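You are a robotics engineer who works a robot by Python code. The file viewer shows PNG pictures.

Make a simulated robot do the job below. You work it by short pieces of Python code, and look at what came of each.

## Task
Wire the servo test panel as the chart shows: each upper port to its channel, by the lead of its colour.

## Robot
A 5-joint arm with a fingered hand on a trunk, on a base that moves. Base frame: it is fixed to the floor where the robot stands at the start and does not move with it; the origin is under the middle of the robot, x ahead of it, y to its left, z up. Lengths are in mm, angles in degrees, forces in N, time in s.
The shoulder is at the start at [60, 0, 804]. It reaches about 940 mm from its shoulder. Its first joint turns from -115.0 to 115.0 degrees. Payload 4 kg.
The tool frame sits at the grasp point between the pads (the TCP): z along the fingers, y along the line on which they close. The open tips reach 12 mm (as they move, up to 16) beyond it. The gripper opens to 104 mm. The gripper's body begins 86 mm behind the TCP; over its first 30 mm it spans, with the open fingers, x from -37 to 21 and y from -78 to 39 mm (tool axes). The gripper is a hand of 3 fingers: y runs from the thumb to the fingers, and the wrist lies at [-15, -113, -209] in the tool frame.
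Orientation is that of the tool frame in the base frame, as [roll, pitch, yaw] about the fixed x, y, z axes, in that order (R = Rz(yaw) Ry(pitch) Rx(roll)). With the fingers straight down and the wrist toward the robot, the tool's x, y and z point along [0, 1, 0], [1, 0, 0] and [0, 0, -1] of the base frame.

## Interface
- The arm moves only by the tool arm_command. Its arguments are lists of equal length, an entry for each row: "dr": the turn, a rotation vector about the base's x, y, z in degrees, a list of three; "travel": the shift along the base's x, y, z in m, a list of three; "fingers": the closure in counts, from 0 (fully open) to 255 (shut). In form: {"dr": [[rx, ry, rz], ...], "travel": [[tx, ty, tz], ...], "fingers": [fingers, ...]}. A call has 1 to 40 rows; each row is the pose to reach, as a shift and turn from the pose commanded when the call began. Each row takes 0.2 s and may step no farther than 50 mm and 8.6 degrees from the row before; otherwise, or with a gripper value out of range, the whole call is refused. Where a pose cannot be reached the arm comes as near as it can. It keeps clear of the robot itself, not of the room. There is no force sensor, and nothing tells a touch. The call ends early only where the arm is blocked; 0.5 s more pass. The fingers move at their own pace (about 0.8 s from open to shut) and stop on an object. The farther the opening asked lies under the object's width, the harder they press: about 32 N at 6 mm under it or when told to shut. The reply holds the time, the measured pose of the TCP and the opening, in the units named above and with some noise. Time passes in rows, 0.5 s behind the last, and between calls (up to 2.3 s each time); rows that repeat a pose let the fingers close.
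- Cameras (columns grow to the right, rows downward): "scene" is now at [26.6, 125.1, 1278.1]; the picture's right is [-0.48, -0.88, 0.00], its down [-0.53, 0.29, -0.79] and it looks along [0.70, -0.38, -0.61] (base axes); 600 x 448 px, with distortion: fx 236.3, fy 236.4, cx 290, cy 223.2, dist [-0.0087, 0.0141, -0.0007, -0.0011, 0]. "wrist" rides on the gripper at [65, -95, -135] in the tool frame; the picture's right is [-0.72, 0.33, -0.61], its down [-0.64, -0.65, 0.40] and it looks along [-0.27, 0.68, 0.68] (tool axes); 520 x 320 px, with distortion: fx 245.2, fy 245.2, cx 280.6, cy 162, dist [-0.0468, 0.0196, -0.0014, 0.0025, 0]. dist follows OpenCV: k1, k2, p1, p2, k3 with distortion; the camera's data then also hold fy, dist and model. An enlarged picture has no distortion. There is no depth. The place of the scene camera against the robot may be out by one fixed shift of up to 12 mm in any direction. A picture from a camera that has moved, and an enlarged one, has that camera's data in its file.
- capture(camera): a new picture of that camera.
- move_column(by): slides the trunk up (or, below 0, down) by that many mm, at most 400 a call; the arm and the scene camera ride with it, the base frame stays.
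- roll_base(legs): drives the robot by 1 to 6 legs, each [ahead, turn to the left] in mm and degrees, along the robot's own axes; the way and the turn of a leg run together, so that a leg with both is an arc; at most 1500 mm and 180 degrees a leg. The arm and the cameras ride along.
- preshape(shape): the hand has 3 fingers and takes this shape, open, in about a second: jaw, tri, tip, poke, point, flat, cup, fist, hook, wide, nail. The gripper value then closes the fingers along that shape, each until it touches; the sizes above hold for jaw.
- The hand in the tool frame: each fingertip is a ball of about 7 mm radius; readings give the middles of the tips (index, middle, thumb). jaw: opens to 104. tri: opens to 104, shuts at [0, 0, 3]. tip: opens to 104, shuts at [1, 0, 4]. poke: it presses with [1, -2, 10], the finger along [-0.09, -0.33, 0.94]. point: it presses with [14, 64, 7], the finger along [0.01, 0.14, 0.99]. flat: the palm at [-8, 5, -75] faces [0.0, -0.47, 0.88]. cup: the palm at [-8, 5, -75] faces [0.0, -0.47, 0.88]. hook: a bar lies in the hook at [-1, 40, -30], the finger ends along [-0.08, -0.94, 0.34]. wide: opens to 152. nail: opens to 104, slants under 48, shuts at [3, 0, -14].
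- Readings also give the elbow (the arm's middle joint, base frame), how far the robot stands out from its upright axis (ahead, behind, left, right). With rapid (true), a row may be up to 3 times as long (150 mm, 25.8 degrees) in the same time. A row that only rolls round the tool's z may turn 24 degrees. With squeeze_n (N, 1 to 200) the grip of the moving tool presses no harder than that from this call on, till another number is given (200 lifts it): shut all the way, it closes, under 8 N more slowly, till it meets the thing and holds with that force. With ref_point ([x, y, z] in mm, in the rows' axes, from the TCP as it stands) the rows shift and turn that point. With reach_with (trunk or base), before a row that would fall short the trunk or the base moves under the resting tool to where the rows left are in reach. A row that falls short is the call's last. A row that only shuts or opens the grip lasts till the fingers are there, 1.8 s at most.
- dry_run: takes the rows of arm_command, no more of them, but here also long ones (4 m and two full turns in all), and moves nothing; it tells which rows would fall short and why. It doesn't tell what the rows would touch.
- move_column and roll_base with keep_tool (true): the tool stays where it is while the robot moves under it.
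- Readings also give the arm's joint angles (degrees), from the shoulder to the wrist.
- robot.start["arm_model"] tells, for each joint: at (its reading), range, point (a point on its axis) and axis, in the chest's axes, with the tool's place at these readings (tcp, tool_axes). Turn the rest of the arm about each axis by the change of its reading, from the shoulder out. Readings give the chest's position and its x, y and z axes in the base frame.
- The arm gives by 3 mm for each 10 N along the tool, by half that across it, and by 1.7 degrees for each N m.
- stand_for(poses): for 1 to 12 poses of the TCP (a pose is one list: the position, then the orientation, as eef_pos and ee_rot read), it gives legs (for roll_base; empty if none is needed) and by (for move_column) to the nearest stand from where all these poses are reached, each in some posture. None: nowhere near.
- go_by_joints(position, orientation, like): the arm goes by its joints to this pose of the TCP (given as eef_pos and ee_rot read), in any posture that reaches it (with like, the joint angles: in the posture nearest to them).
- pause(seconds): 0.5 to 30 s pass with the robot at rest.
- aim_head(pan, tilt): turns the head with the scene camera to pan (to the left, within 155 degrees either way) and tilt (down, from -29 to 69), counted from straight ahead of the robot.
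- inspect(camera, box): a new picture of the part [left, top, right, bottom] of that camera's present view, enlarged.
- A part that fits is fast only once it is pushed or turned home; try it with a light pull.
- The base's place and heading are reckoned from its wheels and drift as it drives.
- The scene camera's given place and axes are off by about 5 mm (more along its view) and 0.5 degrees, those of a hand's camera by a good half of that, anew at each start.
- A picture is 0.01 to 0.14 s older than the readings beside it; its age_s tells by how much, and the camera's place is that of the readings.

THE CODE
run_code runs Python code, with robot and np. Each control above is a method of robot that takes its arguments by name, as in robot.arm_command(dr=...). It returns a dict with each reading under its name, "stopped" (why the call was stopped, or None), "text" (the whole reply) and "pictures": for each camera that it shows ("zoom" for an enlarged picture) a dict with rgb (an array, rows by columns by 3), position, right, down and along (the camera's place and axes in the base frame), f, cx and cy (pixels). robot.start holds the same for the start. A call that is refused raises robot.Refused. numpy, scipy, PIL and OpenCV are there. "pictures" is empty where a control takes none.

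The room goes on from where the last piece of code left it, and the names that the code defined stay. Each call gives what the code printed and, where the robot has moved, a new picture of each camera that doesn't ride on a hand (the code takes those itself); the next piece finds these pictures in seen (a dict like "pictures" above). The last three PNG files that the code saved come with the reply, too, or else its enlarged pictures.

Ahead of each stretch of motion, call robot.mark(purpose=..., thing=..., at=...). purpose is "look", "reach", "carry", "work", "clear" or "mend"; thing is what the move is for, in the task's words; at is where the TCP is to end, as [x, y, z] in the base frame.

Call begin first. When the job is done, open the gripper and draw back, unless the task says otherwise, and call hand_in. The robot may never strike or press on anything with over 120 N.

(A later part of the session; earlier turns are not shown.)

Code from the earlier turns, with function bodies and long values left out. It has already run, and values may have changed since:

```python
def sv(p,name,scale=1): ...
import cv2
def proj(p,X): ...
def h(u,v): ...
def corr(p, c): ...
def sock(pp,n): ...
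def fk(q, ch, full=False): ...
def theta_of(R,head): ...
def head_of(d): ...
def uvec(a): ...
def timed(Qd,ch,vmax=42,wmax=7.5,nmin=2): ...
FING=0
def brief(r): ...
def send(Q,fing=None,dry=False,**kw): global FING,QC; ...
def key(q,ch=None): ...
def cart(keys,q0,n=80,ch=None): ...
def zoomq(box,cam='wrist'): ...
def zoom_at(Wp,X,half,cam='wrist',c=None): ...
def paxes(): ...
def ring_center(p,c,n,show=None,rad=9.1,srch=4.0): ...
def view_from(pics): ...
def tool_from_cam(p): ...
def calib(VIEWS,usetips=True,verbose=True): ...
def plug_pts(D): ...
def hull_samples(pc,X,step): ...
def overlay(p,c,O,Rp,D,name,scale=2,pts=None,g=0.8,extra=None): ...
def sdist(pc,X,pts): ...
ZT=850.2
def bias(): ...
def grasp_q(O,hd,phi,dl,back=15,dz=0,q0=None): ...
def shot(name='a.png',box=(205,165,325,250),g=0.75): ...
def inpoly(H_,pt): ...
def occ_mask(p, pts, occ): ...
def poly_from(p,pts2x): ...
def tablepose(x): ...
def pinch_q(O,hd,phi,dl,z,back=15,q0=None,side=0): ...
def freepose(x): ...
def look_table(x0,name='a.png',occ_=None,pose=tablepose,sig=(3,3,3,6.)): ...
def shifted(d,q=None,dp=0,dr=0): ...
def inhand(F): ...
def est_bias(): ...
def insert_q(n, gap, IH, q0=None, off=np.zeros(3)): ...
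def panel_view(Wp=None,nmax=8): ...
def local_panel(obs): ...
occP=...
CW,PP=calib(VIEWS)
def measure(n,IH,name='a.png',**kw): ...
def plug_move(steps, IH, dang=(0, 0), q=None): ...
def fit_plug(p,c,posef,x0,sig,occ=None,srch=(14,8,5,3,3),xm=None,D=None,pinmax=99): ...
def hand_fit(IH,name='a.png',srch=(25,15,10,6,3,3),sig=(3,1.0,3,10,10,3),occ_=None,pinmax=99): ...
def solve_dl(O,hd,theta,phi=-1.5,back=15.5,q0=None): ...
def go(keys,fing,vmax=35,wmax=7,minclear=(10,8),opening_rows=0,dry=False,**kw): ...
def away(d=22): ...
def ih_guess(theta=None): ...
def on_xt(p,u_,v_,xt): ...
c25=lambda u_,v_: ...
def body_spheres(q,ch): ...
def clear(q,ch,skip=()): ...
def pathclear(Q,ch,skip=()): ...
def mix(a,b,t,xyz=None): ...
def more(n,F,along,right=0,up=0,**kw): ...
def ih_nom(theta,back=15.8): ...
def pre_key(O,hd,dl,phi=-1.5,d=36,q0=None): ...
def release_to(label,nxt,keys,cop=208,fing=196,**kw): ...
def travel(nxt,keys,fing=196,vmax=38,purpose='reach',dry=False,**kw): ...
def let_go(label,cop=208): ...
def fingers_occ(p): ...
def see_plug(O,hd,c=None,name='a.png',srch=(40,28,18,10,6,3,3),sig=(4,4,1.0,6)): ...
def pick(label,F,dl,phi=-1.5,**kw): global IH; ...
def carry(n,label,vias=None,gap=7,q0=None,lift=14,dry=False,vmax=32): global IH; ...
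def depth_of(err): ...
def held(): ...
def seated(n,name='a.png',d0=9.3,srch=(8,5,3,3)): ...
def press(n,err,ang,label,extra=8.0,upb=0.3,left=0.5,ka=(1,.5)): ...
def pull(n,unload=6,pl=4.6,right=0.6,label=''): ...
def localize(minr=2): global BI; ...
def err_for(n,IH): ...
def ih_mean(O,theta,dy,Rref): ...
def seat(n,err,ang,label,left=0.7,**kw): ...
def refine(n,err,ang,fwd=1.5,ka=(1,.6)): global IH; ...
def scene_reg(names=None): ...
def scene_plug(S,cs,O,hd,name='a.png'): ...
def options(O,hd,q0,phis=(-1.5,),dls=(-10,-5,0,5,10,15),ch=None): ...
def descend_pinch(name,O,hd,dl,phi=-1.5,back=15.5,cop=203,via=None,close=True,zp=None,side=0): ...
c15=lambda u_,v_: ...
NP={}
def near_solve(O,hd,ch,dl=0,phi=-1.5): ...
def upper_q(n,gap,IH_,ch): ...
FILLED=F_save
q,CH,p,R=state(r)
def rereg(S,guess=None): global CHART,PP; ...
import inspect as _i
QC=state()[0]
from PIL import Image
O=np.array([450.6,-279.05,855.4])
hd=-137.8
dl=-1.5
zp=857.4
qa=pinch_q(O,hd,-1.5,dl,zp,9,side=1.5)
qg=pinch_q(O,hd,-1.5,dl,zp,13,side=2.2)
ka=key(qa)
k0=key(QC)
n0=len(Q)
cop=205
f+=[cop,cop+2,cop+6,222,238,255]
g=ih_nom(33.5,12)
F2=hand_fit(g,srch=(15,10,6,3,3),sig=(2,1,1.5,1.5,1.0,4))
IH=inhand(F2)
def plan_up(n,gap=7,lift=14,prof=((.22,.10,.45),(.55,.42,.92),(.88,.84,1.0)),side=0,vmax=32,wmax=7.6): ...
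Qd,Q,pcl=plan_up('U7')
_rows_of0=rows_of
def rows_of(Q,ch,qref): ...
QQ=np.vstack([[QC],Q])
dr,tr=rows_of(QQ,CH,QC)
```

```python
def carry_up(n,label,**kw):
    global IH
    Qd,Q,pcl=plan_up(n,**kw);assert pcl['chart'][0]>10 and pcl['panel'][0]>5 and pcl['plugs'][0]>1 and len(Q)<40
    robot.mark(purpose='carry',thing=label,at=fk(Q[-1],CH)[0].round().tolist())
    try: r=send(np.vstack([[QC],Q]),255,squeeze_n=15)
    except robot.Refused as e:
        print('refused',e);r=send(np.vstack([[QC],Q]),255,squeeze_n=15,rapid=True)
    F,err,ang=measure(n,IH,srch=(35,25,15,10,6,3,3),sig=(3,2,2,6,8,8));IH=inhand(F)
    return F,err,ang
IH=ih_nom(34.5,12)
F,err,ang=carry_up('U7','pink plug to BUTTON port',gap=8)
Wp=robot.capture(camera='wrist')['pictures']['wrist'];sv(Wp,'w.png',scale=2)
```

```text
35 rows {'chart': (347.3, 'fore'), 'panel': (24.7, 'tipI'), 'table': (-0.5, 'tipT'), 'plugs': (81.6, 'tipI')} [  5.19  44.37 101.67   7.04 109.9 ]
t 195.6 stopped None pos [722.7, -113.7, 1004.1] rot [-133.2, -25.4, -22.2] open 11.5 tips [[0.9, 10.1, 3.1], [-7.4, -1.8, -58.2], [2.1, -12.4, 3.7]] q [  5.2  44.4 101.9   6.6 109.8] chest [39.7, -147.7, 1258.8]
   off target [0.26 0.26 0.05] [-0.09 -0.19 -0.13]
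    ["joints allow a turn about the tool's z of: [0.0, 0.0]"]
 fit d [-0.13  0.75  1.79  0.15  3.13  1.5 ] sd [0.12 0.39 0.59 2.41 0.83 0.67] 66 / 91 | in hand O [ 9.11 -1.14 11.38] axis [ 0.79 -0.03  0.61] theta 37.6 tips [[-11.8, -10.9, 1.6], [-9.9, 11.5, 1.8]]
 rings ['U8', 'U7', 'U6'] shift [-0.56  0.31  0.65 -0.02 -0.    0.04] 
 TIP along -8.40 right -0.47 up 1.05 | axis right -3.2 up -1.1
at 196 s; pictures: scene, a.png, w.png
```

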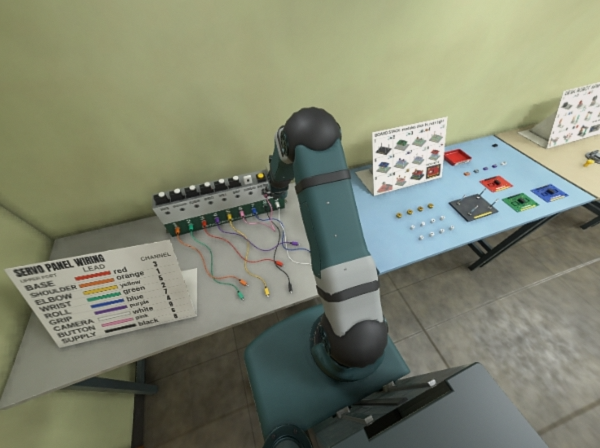

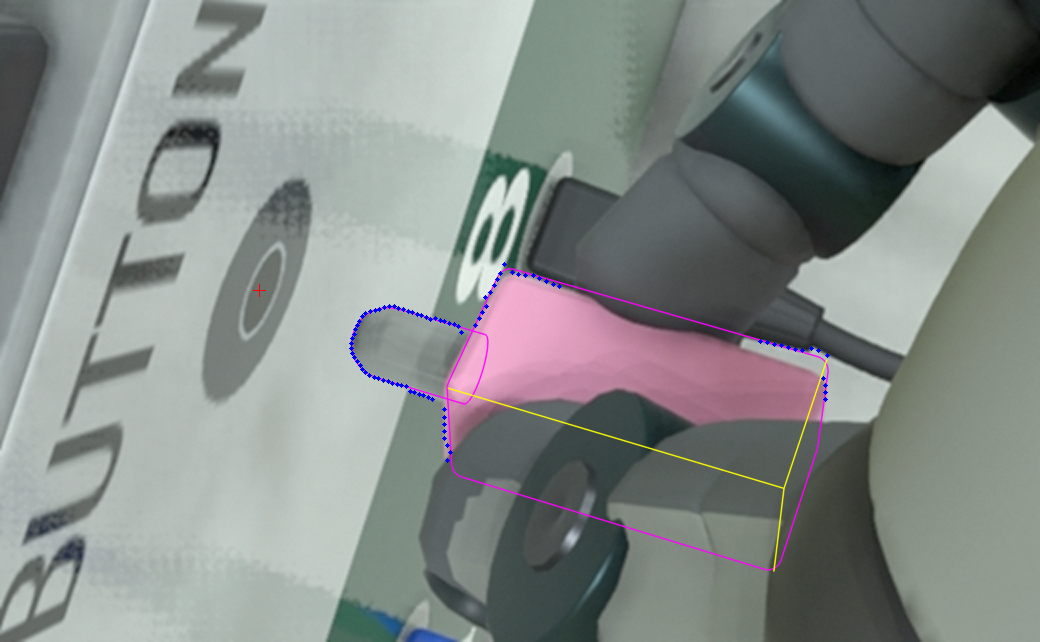

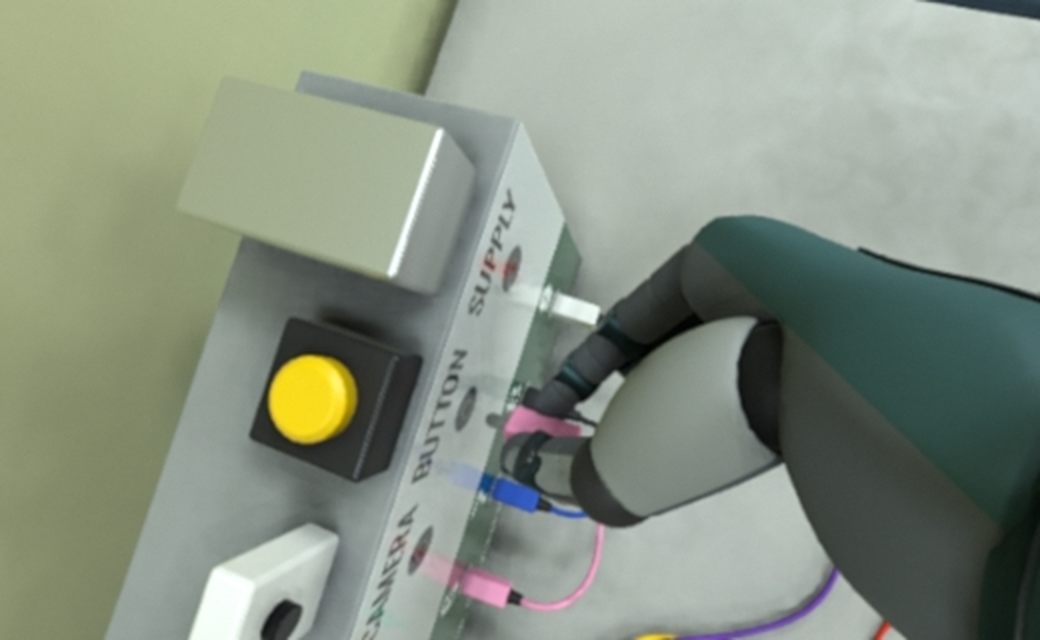

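```python
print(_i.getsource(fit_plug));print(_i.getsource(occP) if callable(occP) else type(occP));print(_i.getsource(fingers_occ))
sv(F['pic'],'b.png',scale=2)
```

```text
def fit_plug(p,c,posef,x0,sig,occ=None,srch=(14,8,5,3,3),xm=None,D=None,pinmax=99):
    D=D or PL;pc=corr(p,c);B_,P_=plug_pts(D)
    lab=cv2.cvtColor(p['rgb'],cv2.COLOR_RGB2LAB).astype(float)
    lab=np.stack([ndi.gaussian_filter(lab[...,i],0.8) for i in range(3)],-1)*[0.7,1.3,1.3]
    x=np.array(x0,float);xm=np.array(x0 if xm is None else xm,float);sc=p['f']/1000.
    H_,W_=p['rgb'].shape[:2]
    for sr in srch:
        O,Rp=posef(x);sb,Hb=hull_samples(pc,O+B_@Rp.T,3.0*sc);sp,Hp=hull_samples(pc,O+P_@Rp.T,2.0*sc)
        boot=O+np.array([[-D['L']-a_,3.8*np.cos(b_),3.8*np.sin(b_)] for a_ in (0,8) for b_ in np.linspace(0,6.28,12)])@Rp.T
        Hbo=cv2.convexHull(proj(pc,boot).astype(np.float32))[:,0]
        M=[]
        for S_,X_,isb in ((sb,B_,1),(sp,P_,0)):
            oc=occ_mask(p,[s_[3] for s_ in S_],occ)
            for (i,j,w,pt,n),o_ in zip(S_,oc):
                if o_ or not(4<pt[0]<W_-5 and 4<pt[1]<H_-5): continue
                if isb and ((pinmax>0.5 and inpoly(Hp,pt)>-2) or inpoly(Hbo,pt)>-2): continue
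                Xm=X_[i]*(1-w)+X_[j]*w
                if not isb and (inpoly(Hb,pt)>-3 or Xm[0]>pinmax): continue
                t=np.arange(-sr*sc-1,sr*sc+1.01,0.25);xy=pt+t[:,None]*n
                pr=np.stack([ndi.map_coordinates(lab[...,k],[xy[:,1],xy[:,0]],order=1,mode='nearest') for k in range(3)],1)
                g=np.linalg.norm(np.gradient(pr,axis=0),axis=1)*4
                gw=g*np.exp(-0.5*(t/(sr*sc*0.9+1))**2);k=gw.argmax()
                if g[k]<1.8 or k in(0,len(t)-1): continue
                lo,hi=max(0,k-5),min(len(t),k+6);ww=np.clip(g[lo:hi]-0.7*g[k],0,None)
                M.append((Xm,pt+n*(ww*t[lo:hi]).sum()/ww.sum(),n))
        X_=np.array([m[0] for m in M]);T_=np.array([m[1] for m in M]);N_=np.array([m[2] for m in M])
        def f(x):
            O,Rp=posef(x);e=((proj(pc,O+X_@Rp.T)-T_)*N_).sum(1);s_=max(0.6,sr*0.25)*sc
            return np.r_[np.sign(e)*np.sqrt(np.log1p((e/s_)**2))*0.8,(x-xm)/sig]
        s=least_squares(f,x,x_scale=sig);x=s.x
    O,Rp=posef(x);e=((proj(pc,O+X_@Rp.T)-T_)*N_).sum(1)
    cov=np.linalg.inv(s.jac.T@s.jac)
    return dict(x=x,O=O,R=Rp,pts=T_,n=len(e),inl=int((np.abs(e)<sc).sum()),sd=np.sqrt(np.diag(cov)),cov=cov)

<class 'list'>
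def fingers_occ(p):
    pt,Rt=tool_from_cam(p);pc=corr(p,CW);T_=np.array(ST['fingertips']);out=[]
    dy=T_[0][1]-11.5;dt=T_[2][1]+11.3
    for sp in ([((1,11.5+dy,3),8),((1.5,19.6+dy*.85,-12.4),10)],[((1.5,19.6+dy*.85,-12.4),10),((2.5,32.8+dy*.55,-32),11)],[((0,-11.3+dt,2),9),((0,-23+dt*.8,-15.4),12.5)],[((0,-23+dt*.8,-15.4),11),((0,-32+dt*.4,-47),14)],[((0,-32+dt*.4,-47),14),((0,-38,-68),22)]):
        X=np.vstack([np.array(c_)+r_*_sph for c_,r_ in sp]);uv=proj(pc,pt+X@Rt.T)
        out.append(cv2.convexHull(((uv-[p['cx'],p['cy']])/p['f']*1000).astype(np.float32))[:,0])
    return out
at 196 s; pictures: b.png
```

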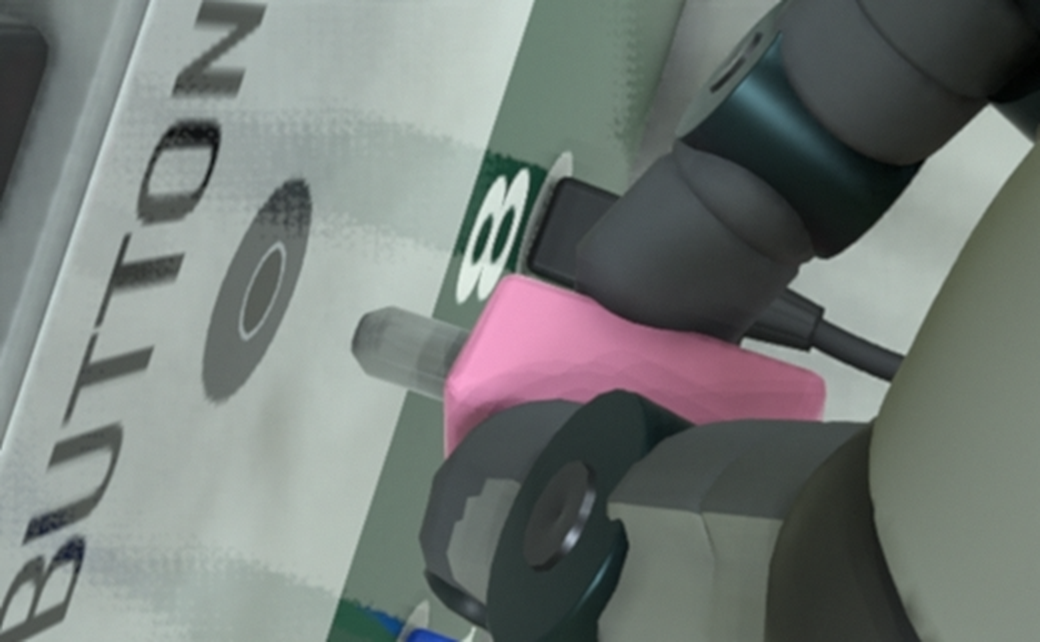

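```python
src=_i.getsource(fit_plug)
src=src.replace("g=np.linalg.norm(np.gradient(pr,axis=0),axis=1)*4","g=np.linalg.norm(np.gradient(pr,axis=0),axis=1)*4\n                if isb and COL is not None: g=np.abs(np.gradient(pr[:,1:]@COL))*4*1.6")
FIT_SRC=src;exec(src)
def set_col(p,uv):
    global COL
    lab=cv2.cvtColor(p['rgb'],cv2.COLOR_RGB2LAB).astype(float);u_,v_=[int(round(x)) for x in uv]
    ab=lab[v_-3:v_+4,u_-3:u_+4,1:].mean((0,1))-128;COL=ab/np.linalg.norm(ab);print('colour',ab)
set_col(F['pic'],h(560,340))
for i in range(2):
    F,err,ang=measure('U7',ih_nom(36,11.7),srch=(25,15,10,6,3,3),sig=(3,2,2,10,8,8))
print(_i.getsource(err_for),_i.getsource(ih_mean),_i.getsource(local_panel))
```

```text
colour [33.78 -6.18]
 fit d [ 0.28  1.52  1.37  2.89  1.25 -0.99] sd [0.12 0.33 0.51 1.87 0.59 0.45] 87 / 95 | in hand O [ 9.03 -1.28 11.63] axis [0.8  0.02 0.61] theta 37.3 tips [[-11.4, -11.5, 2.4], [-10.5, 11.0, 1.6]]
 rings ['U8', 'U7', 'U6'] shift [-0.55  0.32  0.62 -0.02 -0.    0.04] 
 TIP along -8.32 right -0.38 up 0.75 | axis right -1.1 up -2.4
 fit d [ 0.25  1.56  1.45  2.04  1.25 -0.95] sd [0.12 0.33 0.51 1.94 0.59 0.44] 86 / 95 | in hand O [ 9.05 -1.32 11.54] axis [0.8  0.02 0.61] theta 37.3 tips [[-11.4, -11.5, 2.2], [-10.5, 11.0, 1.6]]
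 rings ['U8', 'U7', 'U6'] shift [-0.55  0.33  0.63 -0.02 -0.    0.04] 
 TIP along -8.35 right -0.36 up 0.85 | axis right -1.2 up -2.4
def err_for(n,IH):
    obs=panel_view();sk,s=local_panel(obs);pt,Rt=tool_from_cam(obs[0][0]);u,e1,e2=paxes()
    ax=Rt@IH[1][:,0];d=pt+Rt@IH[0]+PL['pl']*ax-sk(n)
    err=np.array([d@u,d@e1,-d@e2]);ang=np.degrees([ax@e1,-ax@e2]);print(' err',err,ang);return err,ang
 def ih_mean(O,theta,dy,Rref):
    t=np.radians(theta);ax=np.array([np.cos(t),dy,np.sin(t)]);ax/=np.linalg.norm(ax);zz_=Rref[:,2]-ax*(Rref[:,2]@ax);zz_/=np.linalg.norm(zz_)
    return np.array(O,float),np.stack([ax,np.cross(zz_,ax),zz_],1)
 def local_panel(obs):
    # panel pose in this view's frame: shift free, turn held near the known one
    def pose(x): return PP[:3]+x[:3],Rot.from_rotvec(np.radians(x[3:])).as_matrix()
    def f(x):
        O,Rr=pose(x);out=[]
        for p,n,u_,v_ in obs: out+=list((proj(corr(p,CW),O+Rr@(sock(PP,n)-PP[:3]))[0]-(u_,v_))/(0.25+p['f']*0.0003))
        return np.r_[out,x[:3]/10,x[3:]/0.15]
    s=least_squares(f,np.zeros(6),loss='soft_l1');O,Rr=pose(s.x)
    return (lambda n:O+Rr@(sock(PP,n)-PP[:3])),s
at 196 s; pictures: a.png
```

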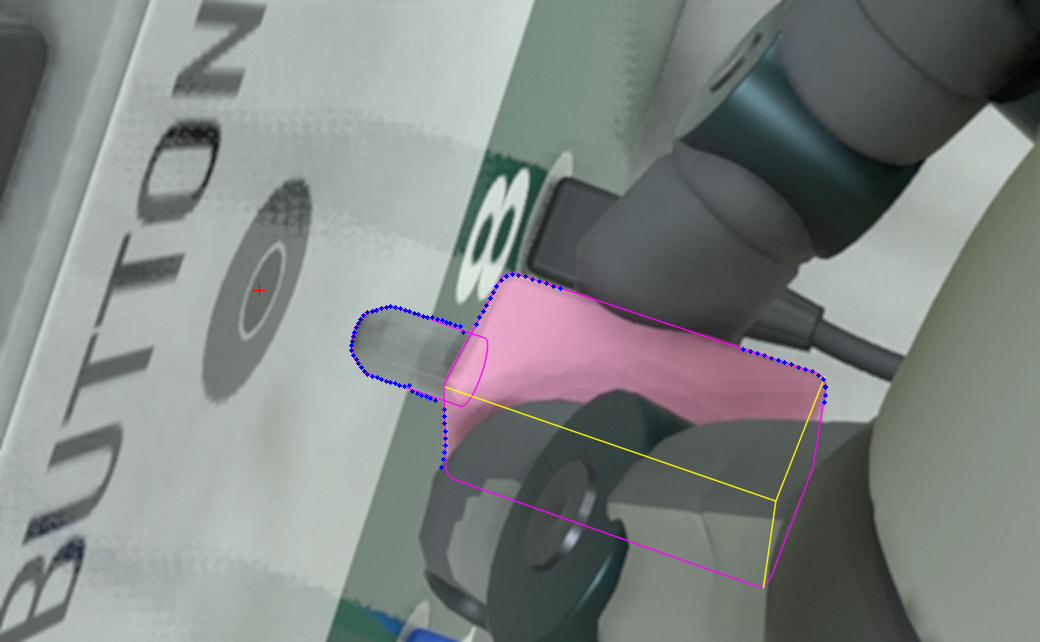

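```python
IH=inhand(F)
F=seat('U7',err,ang,'pink plug into BUTTON port')
```

```text
t 197.6 stopped None pos [741.7, -110.8, 1003.3] rot [-131.8, -25.8, -24.2] open 9.5 tips [[0.9, 10.1, 3.1], [-7.4, -1.8, -58.2], [1.4, -11.1, 2.8]] q [  5.   46.8  97.6   7.6 111.7] chest [38.8, -146.8, 1258.9]
   off target [-6.28  1.21  0.35] [ 0.    0.12 -0.04]
    ["joints allow a turn about the tool's z of: [0.0, 0.0]"]
 SEATED U7 depth 9.44 [ 0.14  0.32  0.25 -0.4   1.43] 44 / 44 axis right -0.7 up 1.3 cam bias [-4.15 -0.12  1.13]
t 198.3 stopped None pos [742.1, -112.2, 1002.5] rot [-131.9, -26.1, -24.1] open 8.7 tips [[0.9, 10.1, 3.1], [-7.4, -1.8, -58.2], [1.7, -11.8, 2.6]] q [  5.1  46.4  98.4   7.  111.6] chest [39.9, -146.8, 1258.6]
   off target [ 0.06  1.35 -0.45] [-0.13 -0.12  0.02]
    ["joints allow a turn about the tool's z of: [0.0, 0.0]"]
t 199.2 stopped None pos [739.0, -112.1, 1003.8] rot [-131.8, -26.2, -24.1] open 11.1 tips [[1.0, 11.4, 2.7], [-7.8, -2.9, -56.1], [2.3, -12.7, 4.0]] q [  5.1  46.1  99.1   6.4 111.6] chest [40.1, -147.4, 1260.0]
   off target [1.56 1.64 0.85] [-0.08 -0.25  0.06]
    ["joints allow a turn about the tool's z of: [0.0, 0.0]"]
 SEATED U7 depth 9.27 [-0.03  0.37 -1.02 -0.13 -0.48] 54 / 55 axis right 0.4 up -0.2 cam bias [2.58 1.09 1.53]
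at 199 s; pictures: scene, b.png, a.png
```

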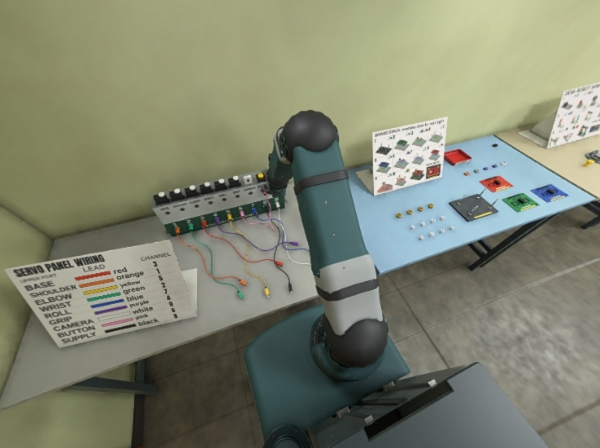

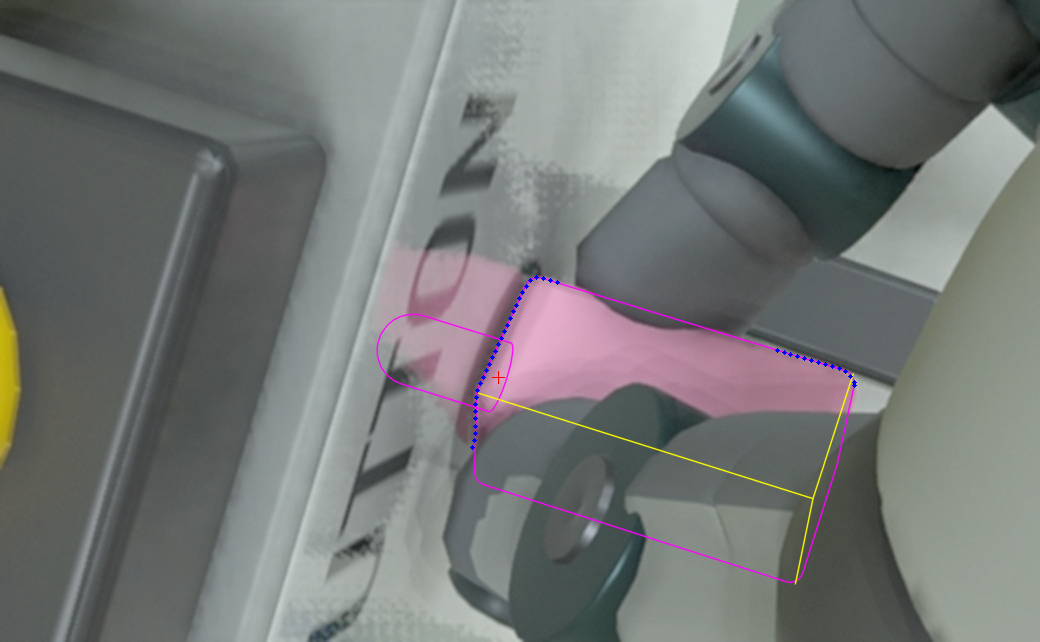

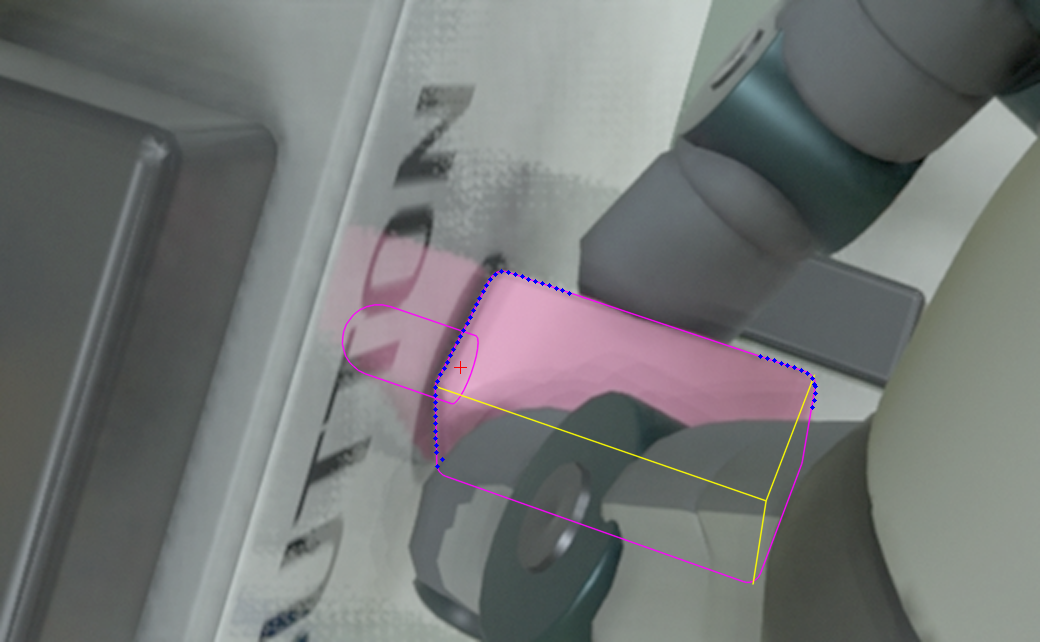

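```python
FILLED.add('U7');COL=None
z=zoomq((215,185,345,305),'scene');sv(z,'a.png',scale=2)
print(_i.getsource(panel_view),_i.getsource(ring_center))
```

```text
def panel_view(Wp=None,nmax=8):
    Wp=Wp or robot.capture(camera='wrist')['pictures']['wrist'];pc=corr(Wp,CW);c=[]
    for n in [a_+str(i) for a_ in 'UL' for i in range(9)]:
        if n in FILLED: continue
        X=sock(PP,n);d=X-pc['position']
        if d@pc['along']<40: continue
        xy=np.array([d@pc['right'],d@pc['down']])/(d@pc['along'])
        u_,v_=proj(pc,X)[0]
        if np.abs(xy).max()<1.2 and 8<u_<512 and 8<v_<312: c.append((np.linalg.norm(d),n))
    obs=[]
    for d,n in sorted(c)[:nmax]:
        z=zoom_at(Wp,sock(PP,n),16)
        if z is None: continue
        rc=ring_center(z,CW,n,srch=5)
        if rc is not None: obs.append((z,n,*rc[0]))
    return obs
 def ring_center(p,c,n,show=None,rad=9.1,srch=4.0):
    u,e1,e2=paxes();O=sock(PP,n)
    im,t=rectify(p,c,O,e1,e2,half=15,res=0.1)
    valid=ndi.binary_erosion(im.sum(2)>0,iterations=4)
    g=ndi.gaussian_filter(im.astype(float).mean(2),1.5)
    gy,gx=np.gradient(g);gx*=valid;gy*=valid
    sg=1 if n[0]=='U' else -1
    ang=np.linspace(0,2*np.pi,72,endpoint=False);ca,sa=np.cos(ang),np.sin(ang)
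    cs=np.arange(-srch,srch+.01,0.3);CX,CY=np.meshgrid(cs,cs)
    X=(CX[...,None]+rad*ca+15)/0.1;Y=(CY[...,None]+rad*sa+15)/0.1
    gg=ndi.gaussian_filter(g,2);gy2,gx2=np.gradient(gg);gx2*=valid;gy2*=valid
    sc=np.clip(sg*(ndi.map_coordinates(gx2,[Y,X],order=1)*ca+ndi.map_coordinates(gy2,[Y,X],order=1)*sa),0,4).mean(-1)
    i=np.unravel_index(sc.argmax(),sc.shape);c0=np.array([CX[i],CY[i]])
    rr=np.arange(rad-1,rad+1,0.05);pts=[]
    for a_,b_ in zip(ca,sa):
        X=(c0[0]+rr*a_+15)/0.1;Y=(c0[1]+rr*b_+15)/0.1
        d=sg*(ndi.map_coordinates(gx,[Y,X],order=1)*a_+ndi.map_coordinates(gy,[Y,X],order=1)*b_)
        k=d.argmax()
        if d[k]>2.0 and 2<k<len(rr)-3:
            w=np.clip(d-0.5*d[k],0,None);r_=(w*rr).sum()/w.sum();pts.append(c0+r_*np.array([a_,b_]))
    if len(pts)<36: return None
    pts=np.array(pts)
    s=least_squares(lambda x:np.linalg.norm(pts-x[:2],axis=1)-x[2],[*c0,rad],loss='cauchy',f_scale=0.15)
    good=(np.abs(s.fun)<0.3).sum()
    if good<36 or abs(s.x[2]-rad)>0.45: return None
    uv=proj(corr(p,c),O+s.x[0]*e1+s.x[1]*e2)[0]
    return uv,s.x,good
at 199 s; pictures: a.png
```

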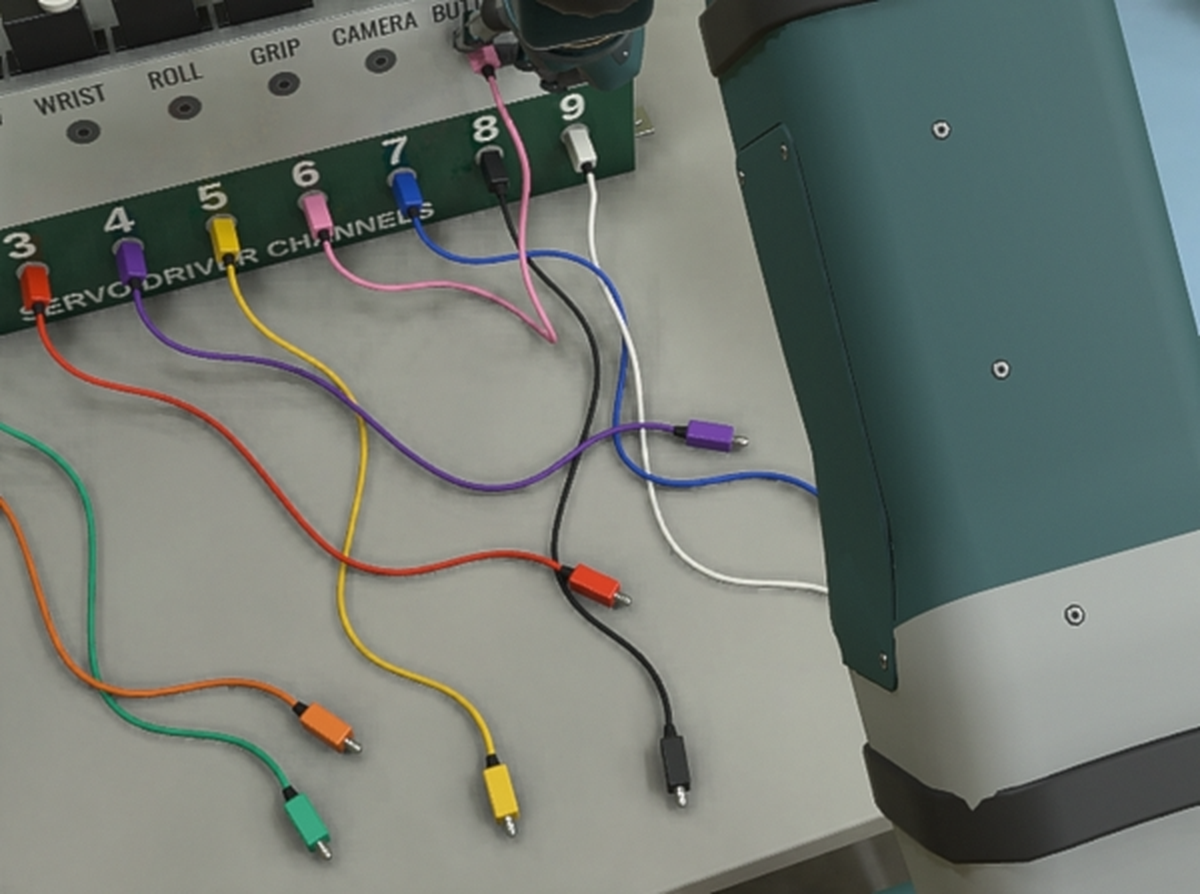

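```python
def clear_list(q,ch=None,top=4):
    ch=ch or CH;u=uvec(PP[3]);out=[]
    PS=[(n,sock(PP,n)-a_*u+[0,0,dz],r_) for n in FILLED for a_,dz,r_ in ((6,0,7.5),(13,0,7.5),(20,0,7.5),(29,0,4),(38,-1,2.5),(55,-6,2),(72,-16,2))]
    for nm,c_,r_ in body_spheres(q,ch):
        d,n=min((np.linalg.norm(c_-a_)-b_-r_,n) for n,a_,b_ in PS);out.append((round(float(d),1),nm,n))
    return sorted(out)[:top]
O,hd=NP['purple']
for dh in (0,4):
  for dl in (-10,-6,-2,2):
    for phi in (-1.5,-3.5):
        q,th=near_solve(O,hd+dh,CH,dl,phi);p,R,pts=fk(q,CH,True)
        print(dh,dl,phi,'th %.0f'%th,q,'wrist',pts[3].round(),clear(q,CH)['panel'],clear_list(q,top=2))
```

```text
0 -10 -1.5 th 36 [   5.5    89.32   42.49   99.44 -130.31] wrist [ 728. -145. 1017.] (-14.8, 'fore') [(-10.1, 'fore', 'U7'), (-7.7, 'wrist', 'U7')]
0 -10 -3.5 th 38 [   5.5    92.94   36.21  104.56 -130.42] wrist [ 735. -146. 1009.] (-21.4, 'fore') [(-13.2, 'fore', 'U7'), (-6.6, 'wrist', 'U7')]
0 -6 -1.5 th 31 [   5.7    84.06   51.42   92.4  -136.54] wrist [ 716. -148. 1030.] (-2.5, 'fore') [(-2.2, 'wrist', 'U7'), (-1.5, 'wrist', 'U7')]
0 -6 -3.5 th 32 [   5.7    86.77   46.81   96.65 -136.63] wrist [ 723. -148. 1023.] (-9.3, 'fore') [(-4.7, 'wrist', 'U7'), (-4.1, 'fore', 'U7')]
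0 -2 -1.5 th 26 [   5.94   80.41   57.53   87.3  -142.51] wrist [ 706. -150. 1040.] (8.2, 'fore') [(5.4, 'wrist', 'U7'), (6.6, 'wrist', 'U7')]
0 -2 -3.5 th 27 [   5.94   82.71   53.64   91.15 -142.59] wrist [ 713. -150. 1034.] (1.2, 'fore') [(2.2, 'wrist', 'U7'), (2.3, 'wrist', 'U7')]
0 2 -1.5 th 21 [   6.22   77.7    62.06   83.43 -148.32] wrist [ 696. -153. 1048.] (17.8, 'fore') [(13.0, 'wrist', 'U7'), (15.1, 'wrist', 'U7')]
0 2 -3.5 th 22 [   6.23   79.75   58.58   87.04 -148.38] wrist [ 704. -153. 1043.] (10.3, 'fore') [(9.1, 'wrist', 'U7'), (10.6, 'wrist', 'U7')]
4 -10 -1.5 th 31 [   5.64   83.91   51.78   92.23 -136.45] wrist [ 715. -147. 1030.] (-1.7, 'fore') [(-2.6, 'wrist', 'U7'), (-1.6, 'wrist', 'U7')]
4 -10 -3.5 th 32 [   5.64   86.6    47.22   96.45 -136.54] wrist [ 722. -147. 1023.] (-8.5, 'fore') [(-5.2, 'wrist', 'U7'), (-4.5, 'fore', 'U7')]
4 -6 -1.5 th 26 [   5.88   80.28   57.86   87.14 -142.43] wrist [ 705. -149. 1040.] (9.1, 'fore') [(5.4, 'wrist', 'U7'), (6.4, 'wrist', 'U7')]
4 -6 -3.5 th 27 [   5.88   82.56   54.     90.98 -142.5 ] wrist [ 712. -149. 1034.] (2.0, 'fore') [(2.0, 'wrist', 'U7'), (2.2, 'wrist', 'U7')]
4 -2 -1.5 th 21 [   6.16   77.57   62.37   83.27 -148.24] wrist [ 696. -152. 1048.] (18.6, 'fore') [(13.1, 'wrist', 'U7'), (14.7, 'wrist', 'U7')]
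4 -2 -3.5 th 22 [   6.16   79.61   58.92   86.87 -148.29] wrist [ 703. -152. 1042.] (11.1, 'fore') [(9.2, 'wrist', 'U7'), (10.5, 'wrist', 'U7')]
4 2 -1.5 th 17 [   6.48   75.51   65.82   80.28 -153.93] wrist [ 688. -155. 1054.] (27.2, 'fore') [(20.5, 'wrist', 'U7'), (22.3, 'wrist', 'U7')]
4 2 -3.5 th 18 [   6.48   77.38   62.64   83.71 -153.98] wrist [ 695. -156. 1049.] (19.3, 'fore') [(16.2, 'wrist', 'U7'), (17.9, 'wrist', 'U7')]
at 199 s; pictures: none, as the robot has not moved
```

```python
S,cs=scene_reg()
O,hd=NP['red'];Fr=scene_plug(S,cs,O,hd,name=None)
k=Fr.get('pic') or zoom_at(S,O,40,'scene',c=cs)
def topview(k,c,O,hd,half=45,res=0.1,z=None,name='a.png'):
    kc=corr(k,c);t=np.arange(-half,half,res);A,B=np.meshgrid(t,t)
    X=np.array([O[0],O[1],ZT+2 if z is None else z])+(-B)[...,None]*uvec(hd)+(-A)[...,None]*uvec(hd+90)
    uv=proj(kc,X.reshape(-1,3)).reshape(len(t),len(t),2).astype(np.float32)
    im=cv2.remap(k['rgb'],uv[...,0],uv[...,1],cv2.INTER_CUBIC)
    P=lambda back,right:(int((right+half)/res),int((back+half)/res))
    cv2.rectangle(im,P(0,-5.85),P(25.45,5.85),(255,255,0),1)
    for s_ in (-1,1):
        for y_ in (12,18): cv2.circle(im,P(15.5,s_*y_),int(6/res),(0,255,255),1)
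    Image.fromarray(im).save(name)
topview(k,cs,Fr['O'],Fr['x'][3])
for dl in (10,14,18):
    q,th=near_solve(Fr['O'],Fr['x'][3],CH,dl);print(dl,th,q,clear(q,CH),clear_list(q,top=2))
    if th: 
        qu,e=upper_q('U0',7,ih_nom(th+3,15.5),CH);print('    up',qu,e,clear(qu,CH))
```

```text
scene reg ['U0', 'U1', 'U2', 'U3', 'U4', 'U5', 'U6'] [ 0.27  0.11 -0.22 -0.   -0.    0.  ]
 scene plug [ 466.97 -105.68  856.7  -135.14] [0.4  0.32 0.1  1.32] 27 29
10 59.63744587698579 [  -8.03   95.86   41.98  109.36 -110.64] {'chart': (220.1, 'fore'), 'panel': (24.8, 'fore'), 'table': (0.1, 'tipT'), 'plugs': (13.1, 'fore')} [(11.9, 'fore', 'L5'), (17.5, 'wrist', 'L5')]
    up [-28.85  58.36  89.92 -18.36 172.  ] 33.76757538691559 {'chart': (37.1, 'fore'), 'panel': (19.0, 'tipI'), 'table': (108.9, 'mcp'), 'plugs': (63.1, 'pip')}
14 48.86468115402026 [  -7.99   85.83   57.67   95.88 -118.96] {'chart': (217.9, 'fore'), 'panel': (41.8, 'fore'), 'table': (0.4, 'tipT'), 'plugs': (51.3, 'fore')} [(49.5, 'fore', 'L5'), (50.9, 'wrist', 'L5')]
    up [-29.79  58.05  88.98 -15.3  171.43] 2.4831951100901014e-13 {'chart': (28.6, 'wrist'), 'panel': (24.5, 'tipI'), 'table': (110.9, 'prox'), 'plugs': (68.3, 'prox')}
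18 40.81917557518924 [  -7.86   79.86   66.84   87.27 -126.08] {'chart': (219.6, 'fore'), 'panel': (56.9, 'fore'), 'table': (0.6, 'tipT'), 'plugs': (71.1, 'fore')} [(59.8, 'fore', 'U7'), (67.0, 'wrist', 'U7')]
    up [-29.16  56.79  85.69  -3.2  159.58] 4.654065063701224e-13 {'chart': (40.4, 'wrist'), 'panel': (24.5, 'tipI'), 'table': (120.7, 'pip'), 'plugs': (72.1, 'pip')}
at 199 s; pictures: a.png
```

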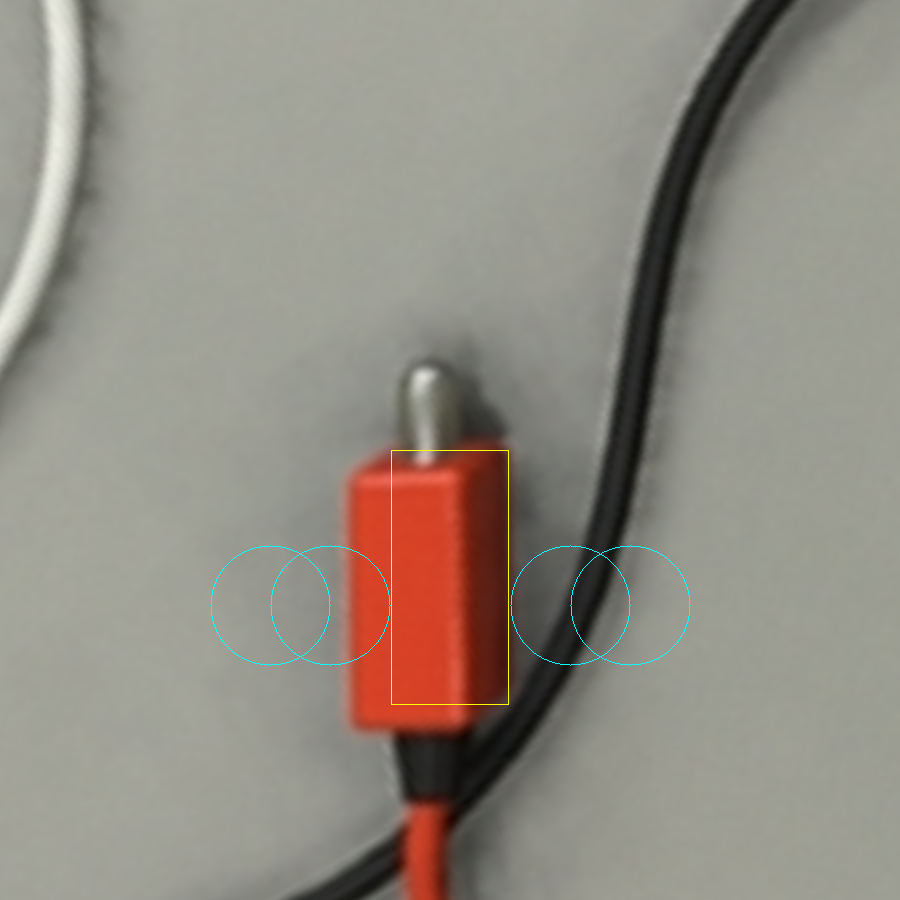

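```python
def path_plugs(Qd,step=4,skip=0):
    best=None
    for i in range(skip,len(Qd),step):
        c_=clear_list(Qd[i],top=1)[0]
        if best is None or c_[0]<best[0]: best=(*c_,i)
    return best
def turned(O,hd,d,piv=30):
    Pv=O-piv*uvec(hd);return Pv+piv*uvec(hd+d),hd+d
def plan_down(kp,prof=((.2,.25,0.0),(.55,.7,.12),(.85,.97,.6)),rise=18,over=0,vmax=36,wmax=7.6,show=False):
    k1=away(24);d=kp[:3]-k1[:3]
    keys=[key(QC),k1]+[mix(k1,kp,t,k1[:3]+d*[a_,a_,b_]+[-over*np.sin(np.pi*t),0,rise*(1-b_)]) for t,a_,b_ in prof]+[kp]
    Qd=cart(keys,QC,200);Q=timed(Qd,CH,vmax=vmax,wmax=wmax)
    pcl=pathclear(Qd[::3],CH);print(len(Q),'rows',pcl,'later',path_plugs(Qd,skip=10))
    if show:
        for q in Q[::3]:
            p,R,pts=fk(q,CH,True);print(q,p.round(),pts[3].round(),clear(q,CH)['panel'],clear_list(q,top=1))
    return Qd,Q,pcl
Or,hr=turned(Fr['O'],Fr['x'][3],15)
qn,th=near_solve(Or,hr,CH,0);kp=pre_key(Or,hr,0,q0=qn);print(th,kp)
Qd,Q,pcl=plan_down(kp,show=True)
```

```text
45.74166868904628 [ 499.98  -98.7   888.21  237.15 -121.72]
37 rows {'chart': (230.5, 'fore'), 'panel': (8.0, 'tipI'), 'table': (32.8, 'tipT'), 'plugs': (-4.5, 'tipT')} later (17.1, 'tipI', 'U7', 10)
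[  5.71  44.51 100.75   6.65 111.68] [ 732. -121. 1010.] [ 597. -147. 1205.] (14.1, 'tipI') [(0.7, 'tipT', 'U7')]
[  6.81  38.94 103.23  15.74  95.27] [ 695. -125. 1031.] [ 589. -156. 1242.] (50.1, 'tipI') [(26.5, 'tipI', 'U7')]
[ 6.99 39.74 97.11 28.99 73.57] [ 678. -122. 1036.] [ 615. -158. 1263.] (59.6, 'pip') [(32.5, 'tipI', 'U7')]
[ 6.63 41.75 91.64 40.2  52.33] [ 654. -119. 1036.] [ 636. -156. 1271.] (56.5, 'mcp') [(41.0, 'tipI', 'U7')]
[ 5.67 44.56 86.91 49.68 31.63] [ 628. -115. 1033.] [ 655. -147. 1268.] (55.3, 'palm') [(50.3, 'pip', 'U7')]
[ 4.18 47.88 82.86 57.79 11.4 ] [ 603. -111. 1028.] [ 669. -132. 1256.] (57.7, 'palm') [(45.4, 'pip', 'U7')]
[ 2.26 51.39 79.53 64.87 -8.48] [ 579. -108. 1021.] [ 680. -112. 1237.] (68.2, 'palm') [(46.4, 'mcp', 'U7')]
[  0.09  54.97  77.01  71.01 -28.2 ] [ 559. -104. 1012.] [ 685.  -90. 1214.] (82.5, 'wrist') [(57.5, 'mcp', 'U7')]
[ -2.23  58.74  75.84  75.61 -47.9 ] [ 538. -101.  995.] [ 683.  -66. 1181.] (76.2, 'wrist') [(77.4, 'palm', 'U7')]
[ -4.4   63.13  74.51  79.82 -67.82] [519. -99. 972.] [ 677.  -44. 1142.] (57.9, 'fore') [(81.5, 'palm', 'U7')]
[ -5.97  68.69  71.02  85.22 -88.29] [508. -97. 946.] [ 676.  -28. 1101.] (41.2, 'fore') [(72.4, 'wrist', 'U7')]
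[  -6.7    76.18   64.35   92.12 -109.41] [503. -96. 913.] [ 679.  -20. 1054.] (30.1, 'fore') [(60.9, 'wrist', 'U7')]
[  -6.68   81.75   58.3    97.1  -121.72] [501. -96. 890.] [ 684.  -19. 1023.] (24.2, 'fore') [(51.0, 'wrist', 'U7')]
at 199 s; pictures: none, as the robot has not moved
```

```python
def go_down(nxt,kp,fing=196,**kw):
    Qd,Q,pcl=plan_down(kp,**kw);assert pcl['chart'][0]>10 and pcl['panel'][0]>2 and len(Q)<=40
    robot.mark(purpose='reach',thing=nxt,at=kp[:3].round().tolist())
    return send(Q,[FING,FING]+[fing]*(len(Q)-2))
kp=pre_key(Or,hr+1.5,0,q0=qn,d=34)
let_go('pink plug in BUTTON port')
r=go_down('red lead, loose plug',kp)
COL=None
F=see_plug(Fr['O'],Fr['x'][3])
for i in range(2): F=see_plug(F['O'],F['x'][3])
Wp=robot.capture(camera='wrist')['pictures']['wrist'];sv(Wp,'w.png',scale=2)
```

```text
t 200.3 stopped None pos [737.7, -111.5, 1002.7] rot [-131.8, -26.0, -24.1] open 20.3 tips [[-0.3, 15.4, 4.4], [-8.7, -5.5, -51.4], [1.0, -16.6, 2.7]] q [  5.1  46.   99.3   6.4 111.6] chest [39.7, -147.4, 1260.0]
   off target [ 0.26  2.24 -0.25] [ 0.01 -0.06  0.06]
    ["joints allow a turn about the tool's z of: [0.0, 0.0]"]
38 rows {'chart': (230.8, 'fore'), 'panel': (8.0, 'tipI'), 'table': (31.5, 'tipT'), 'plugs': (-4.5, 'tipT')} later (17.1, 'tipI', 'U7', 10)
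t 208.2 stopped None pos [500.1, -95.5, 889.4] rot [178.1, -42.8, -118.1] open 24.6 tips [[0.2, 19.1, 4.3], [-7.9, -4.1, -47.7], [0.2, -19.4, 2.8]] q [  -6.7   79.5   62.2   93.6 -124.2] chest [39.8, -147.4, 1260.0]
   off target [0.78 1.16 0.26] [-0.12 -0.05  0.04]
    ["joints allow a turn about the tool's z of: [0.0, 0.0]"]
 no rings; BI [1.05 0.69 0.15]
 plug [ 465.65 -106.57  855.42 -134.3 ] [0.35 0.04 0.44 0.16] 102 / 114 moved [-1.32 -0.89]
 no rings; BI [1.05 0.7  0.25]
 plug [ 465.57 -106.55  855.45 -134.36] [0.35 0.04 0.43 0.17] 99 / 110 moved [-0.08  0.02]
 no rings; BI [1.04 0.71 0.3 ]
 plug [ 465.53 -106.54  855.46 -134.38] [0.35 0.04 0.43 0.17] 102 / 112 moved [-0.04  0.01]
at 208 s; pictures: scene, a.png, w.png
```

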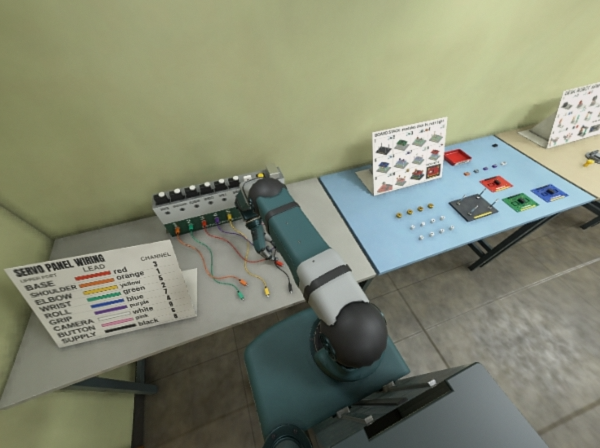

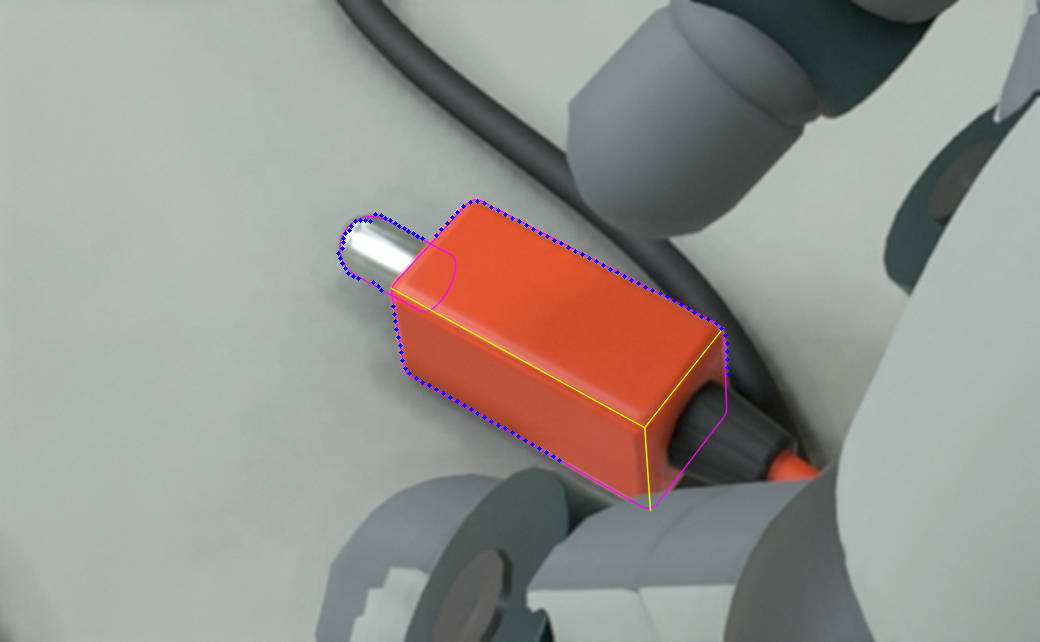

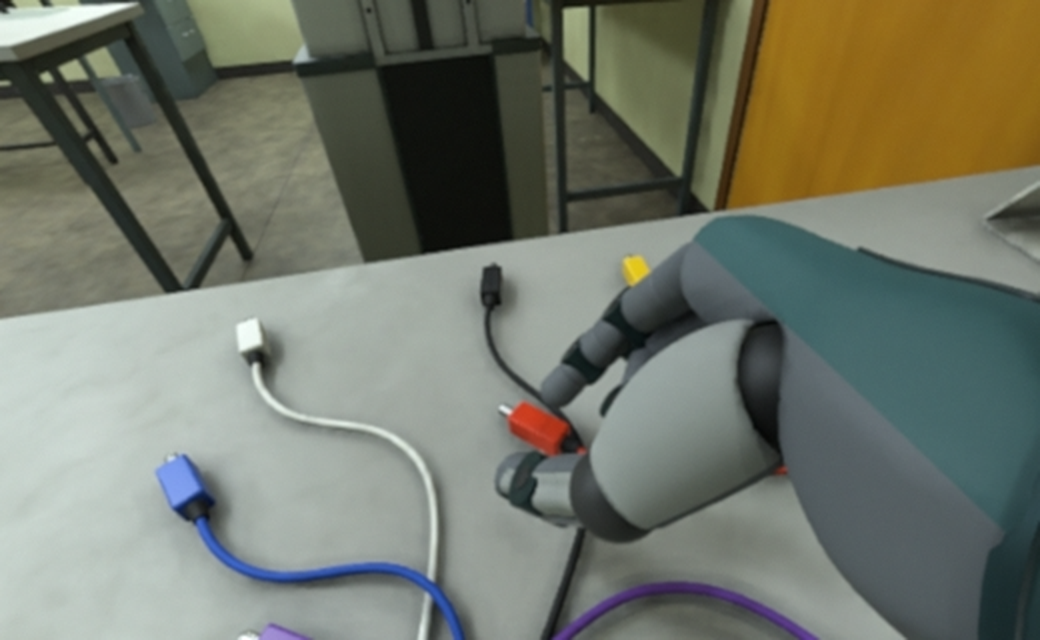

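```python
def pinch_skew(label,O,hd,d,piv=25,zp=857.4,up=1.8,cop=198,back=15.5,phi=-1.5):
    global IH
    O2,h2=turned(O,hd,d,piv)
    qg=pinch_q(O2,h2,phi,0,zp,back);kg=key(qg);k0=key(QC);ka=kg+[0,0,up,0,0];th=theta_of(fk(qg,CH)[1],h2)
    Qd=cart([k0,mix(k0,ka,.8,ka[:3]+0.1*(k0[:3]-ka[:3])*[1,1,0]+[0,0,12]),ka],QC,50);Q=timed(Qd,CH,vmax=14,wmax=5)
    print('theta %.1f'%th,pathclear(Qd[::5],CH),path_plugs(Qd))
    f=[(FING+cop)//2,cop]+[cop]*(len(Q)-2)
    Q=np.vstack([Q,[shifted([0,0,up*.8],qg),shifted([0,0,up*.4],qg),shifted([0,0,0],qg),shifted([0,0,-.4],qg),shifted([0,0,-.4],qg)]]);f+=[cop+7,213,222,238,255]
    robot.mark(purpose='reach',thing=label,at=fk(qg,CH)[0].round().tolist())
    r=send(Q,f,squeeze_n=6)
    F2=hand_fit(ih_nom(th,back),srch=(35,25,15,10,6,3,3),sig=(3,2,2,6,4,8));IH=inhand(F2);print('held',held())
    return F2
set_col(F['pic'],h(560,300))
F2=pinch_skew('red lead, loose plug',F['O'],F['x'][3],17.5)
```

```text
colour [55.16 49.33]
theta 39.6 {'chart': (223.7, 'fore'), 'panel': (31.8, 'fore'), 'table': (4.6, 'tipT'), 'plugs': (57.0, 'fore')} (53.1, 'wrist', 'U7', 0)
t 211.2 stopped None pos [478.2, -93.2, 860.8] rot [177.8, -39.9, -115.4] open 17.8 tips [[1.1, 12.6, 2.8], [-8.5, -3.2, -57.3], [0.9, -11.7, 1.7]] q [  -7.5   79.2   68.    86.4 -127.1] chest [40.1, -147.3, 1258.7]
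   off target [-0.72  2.35  1.72] [-0.22  0.32  0.08]
    ["joints allow a turn about the tool's z of: [0.0, 0.0]"]
 fit d [-0.28 -1.79  1.07  9.39  7.08 -3.65] sd [0.5  0.92 1.46 3.54 1.39 0.94] 25 / 52 | in hand O [ 9.67  2.59 15.56] axis [0.68 0.05 0.73] theta 46.9 tips [[-14.6, -10.2, 4.2], [-16.9, 13.7, 0.8]]
held True
at 211 s; pictures: scene, a.png
```

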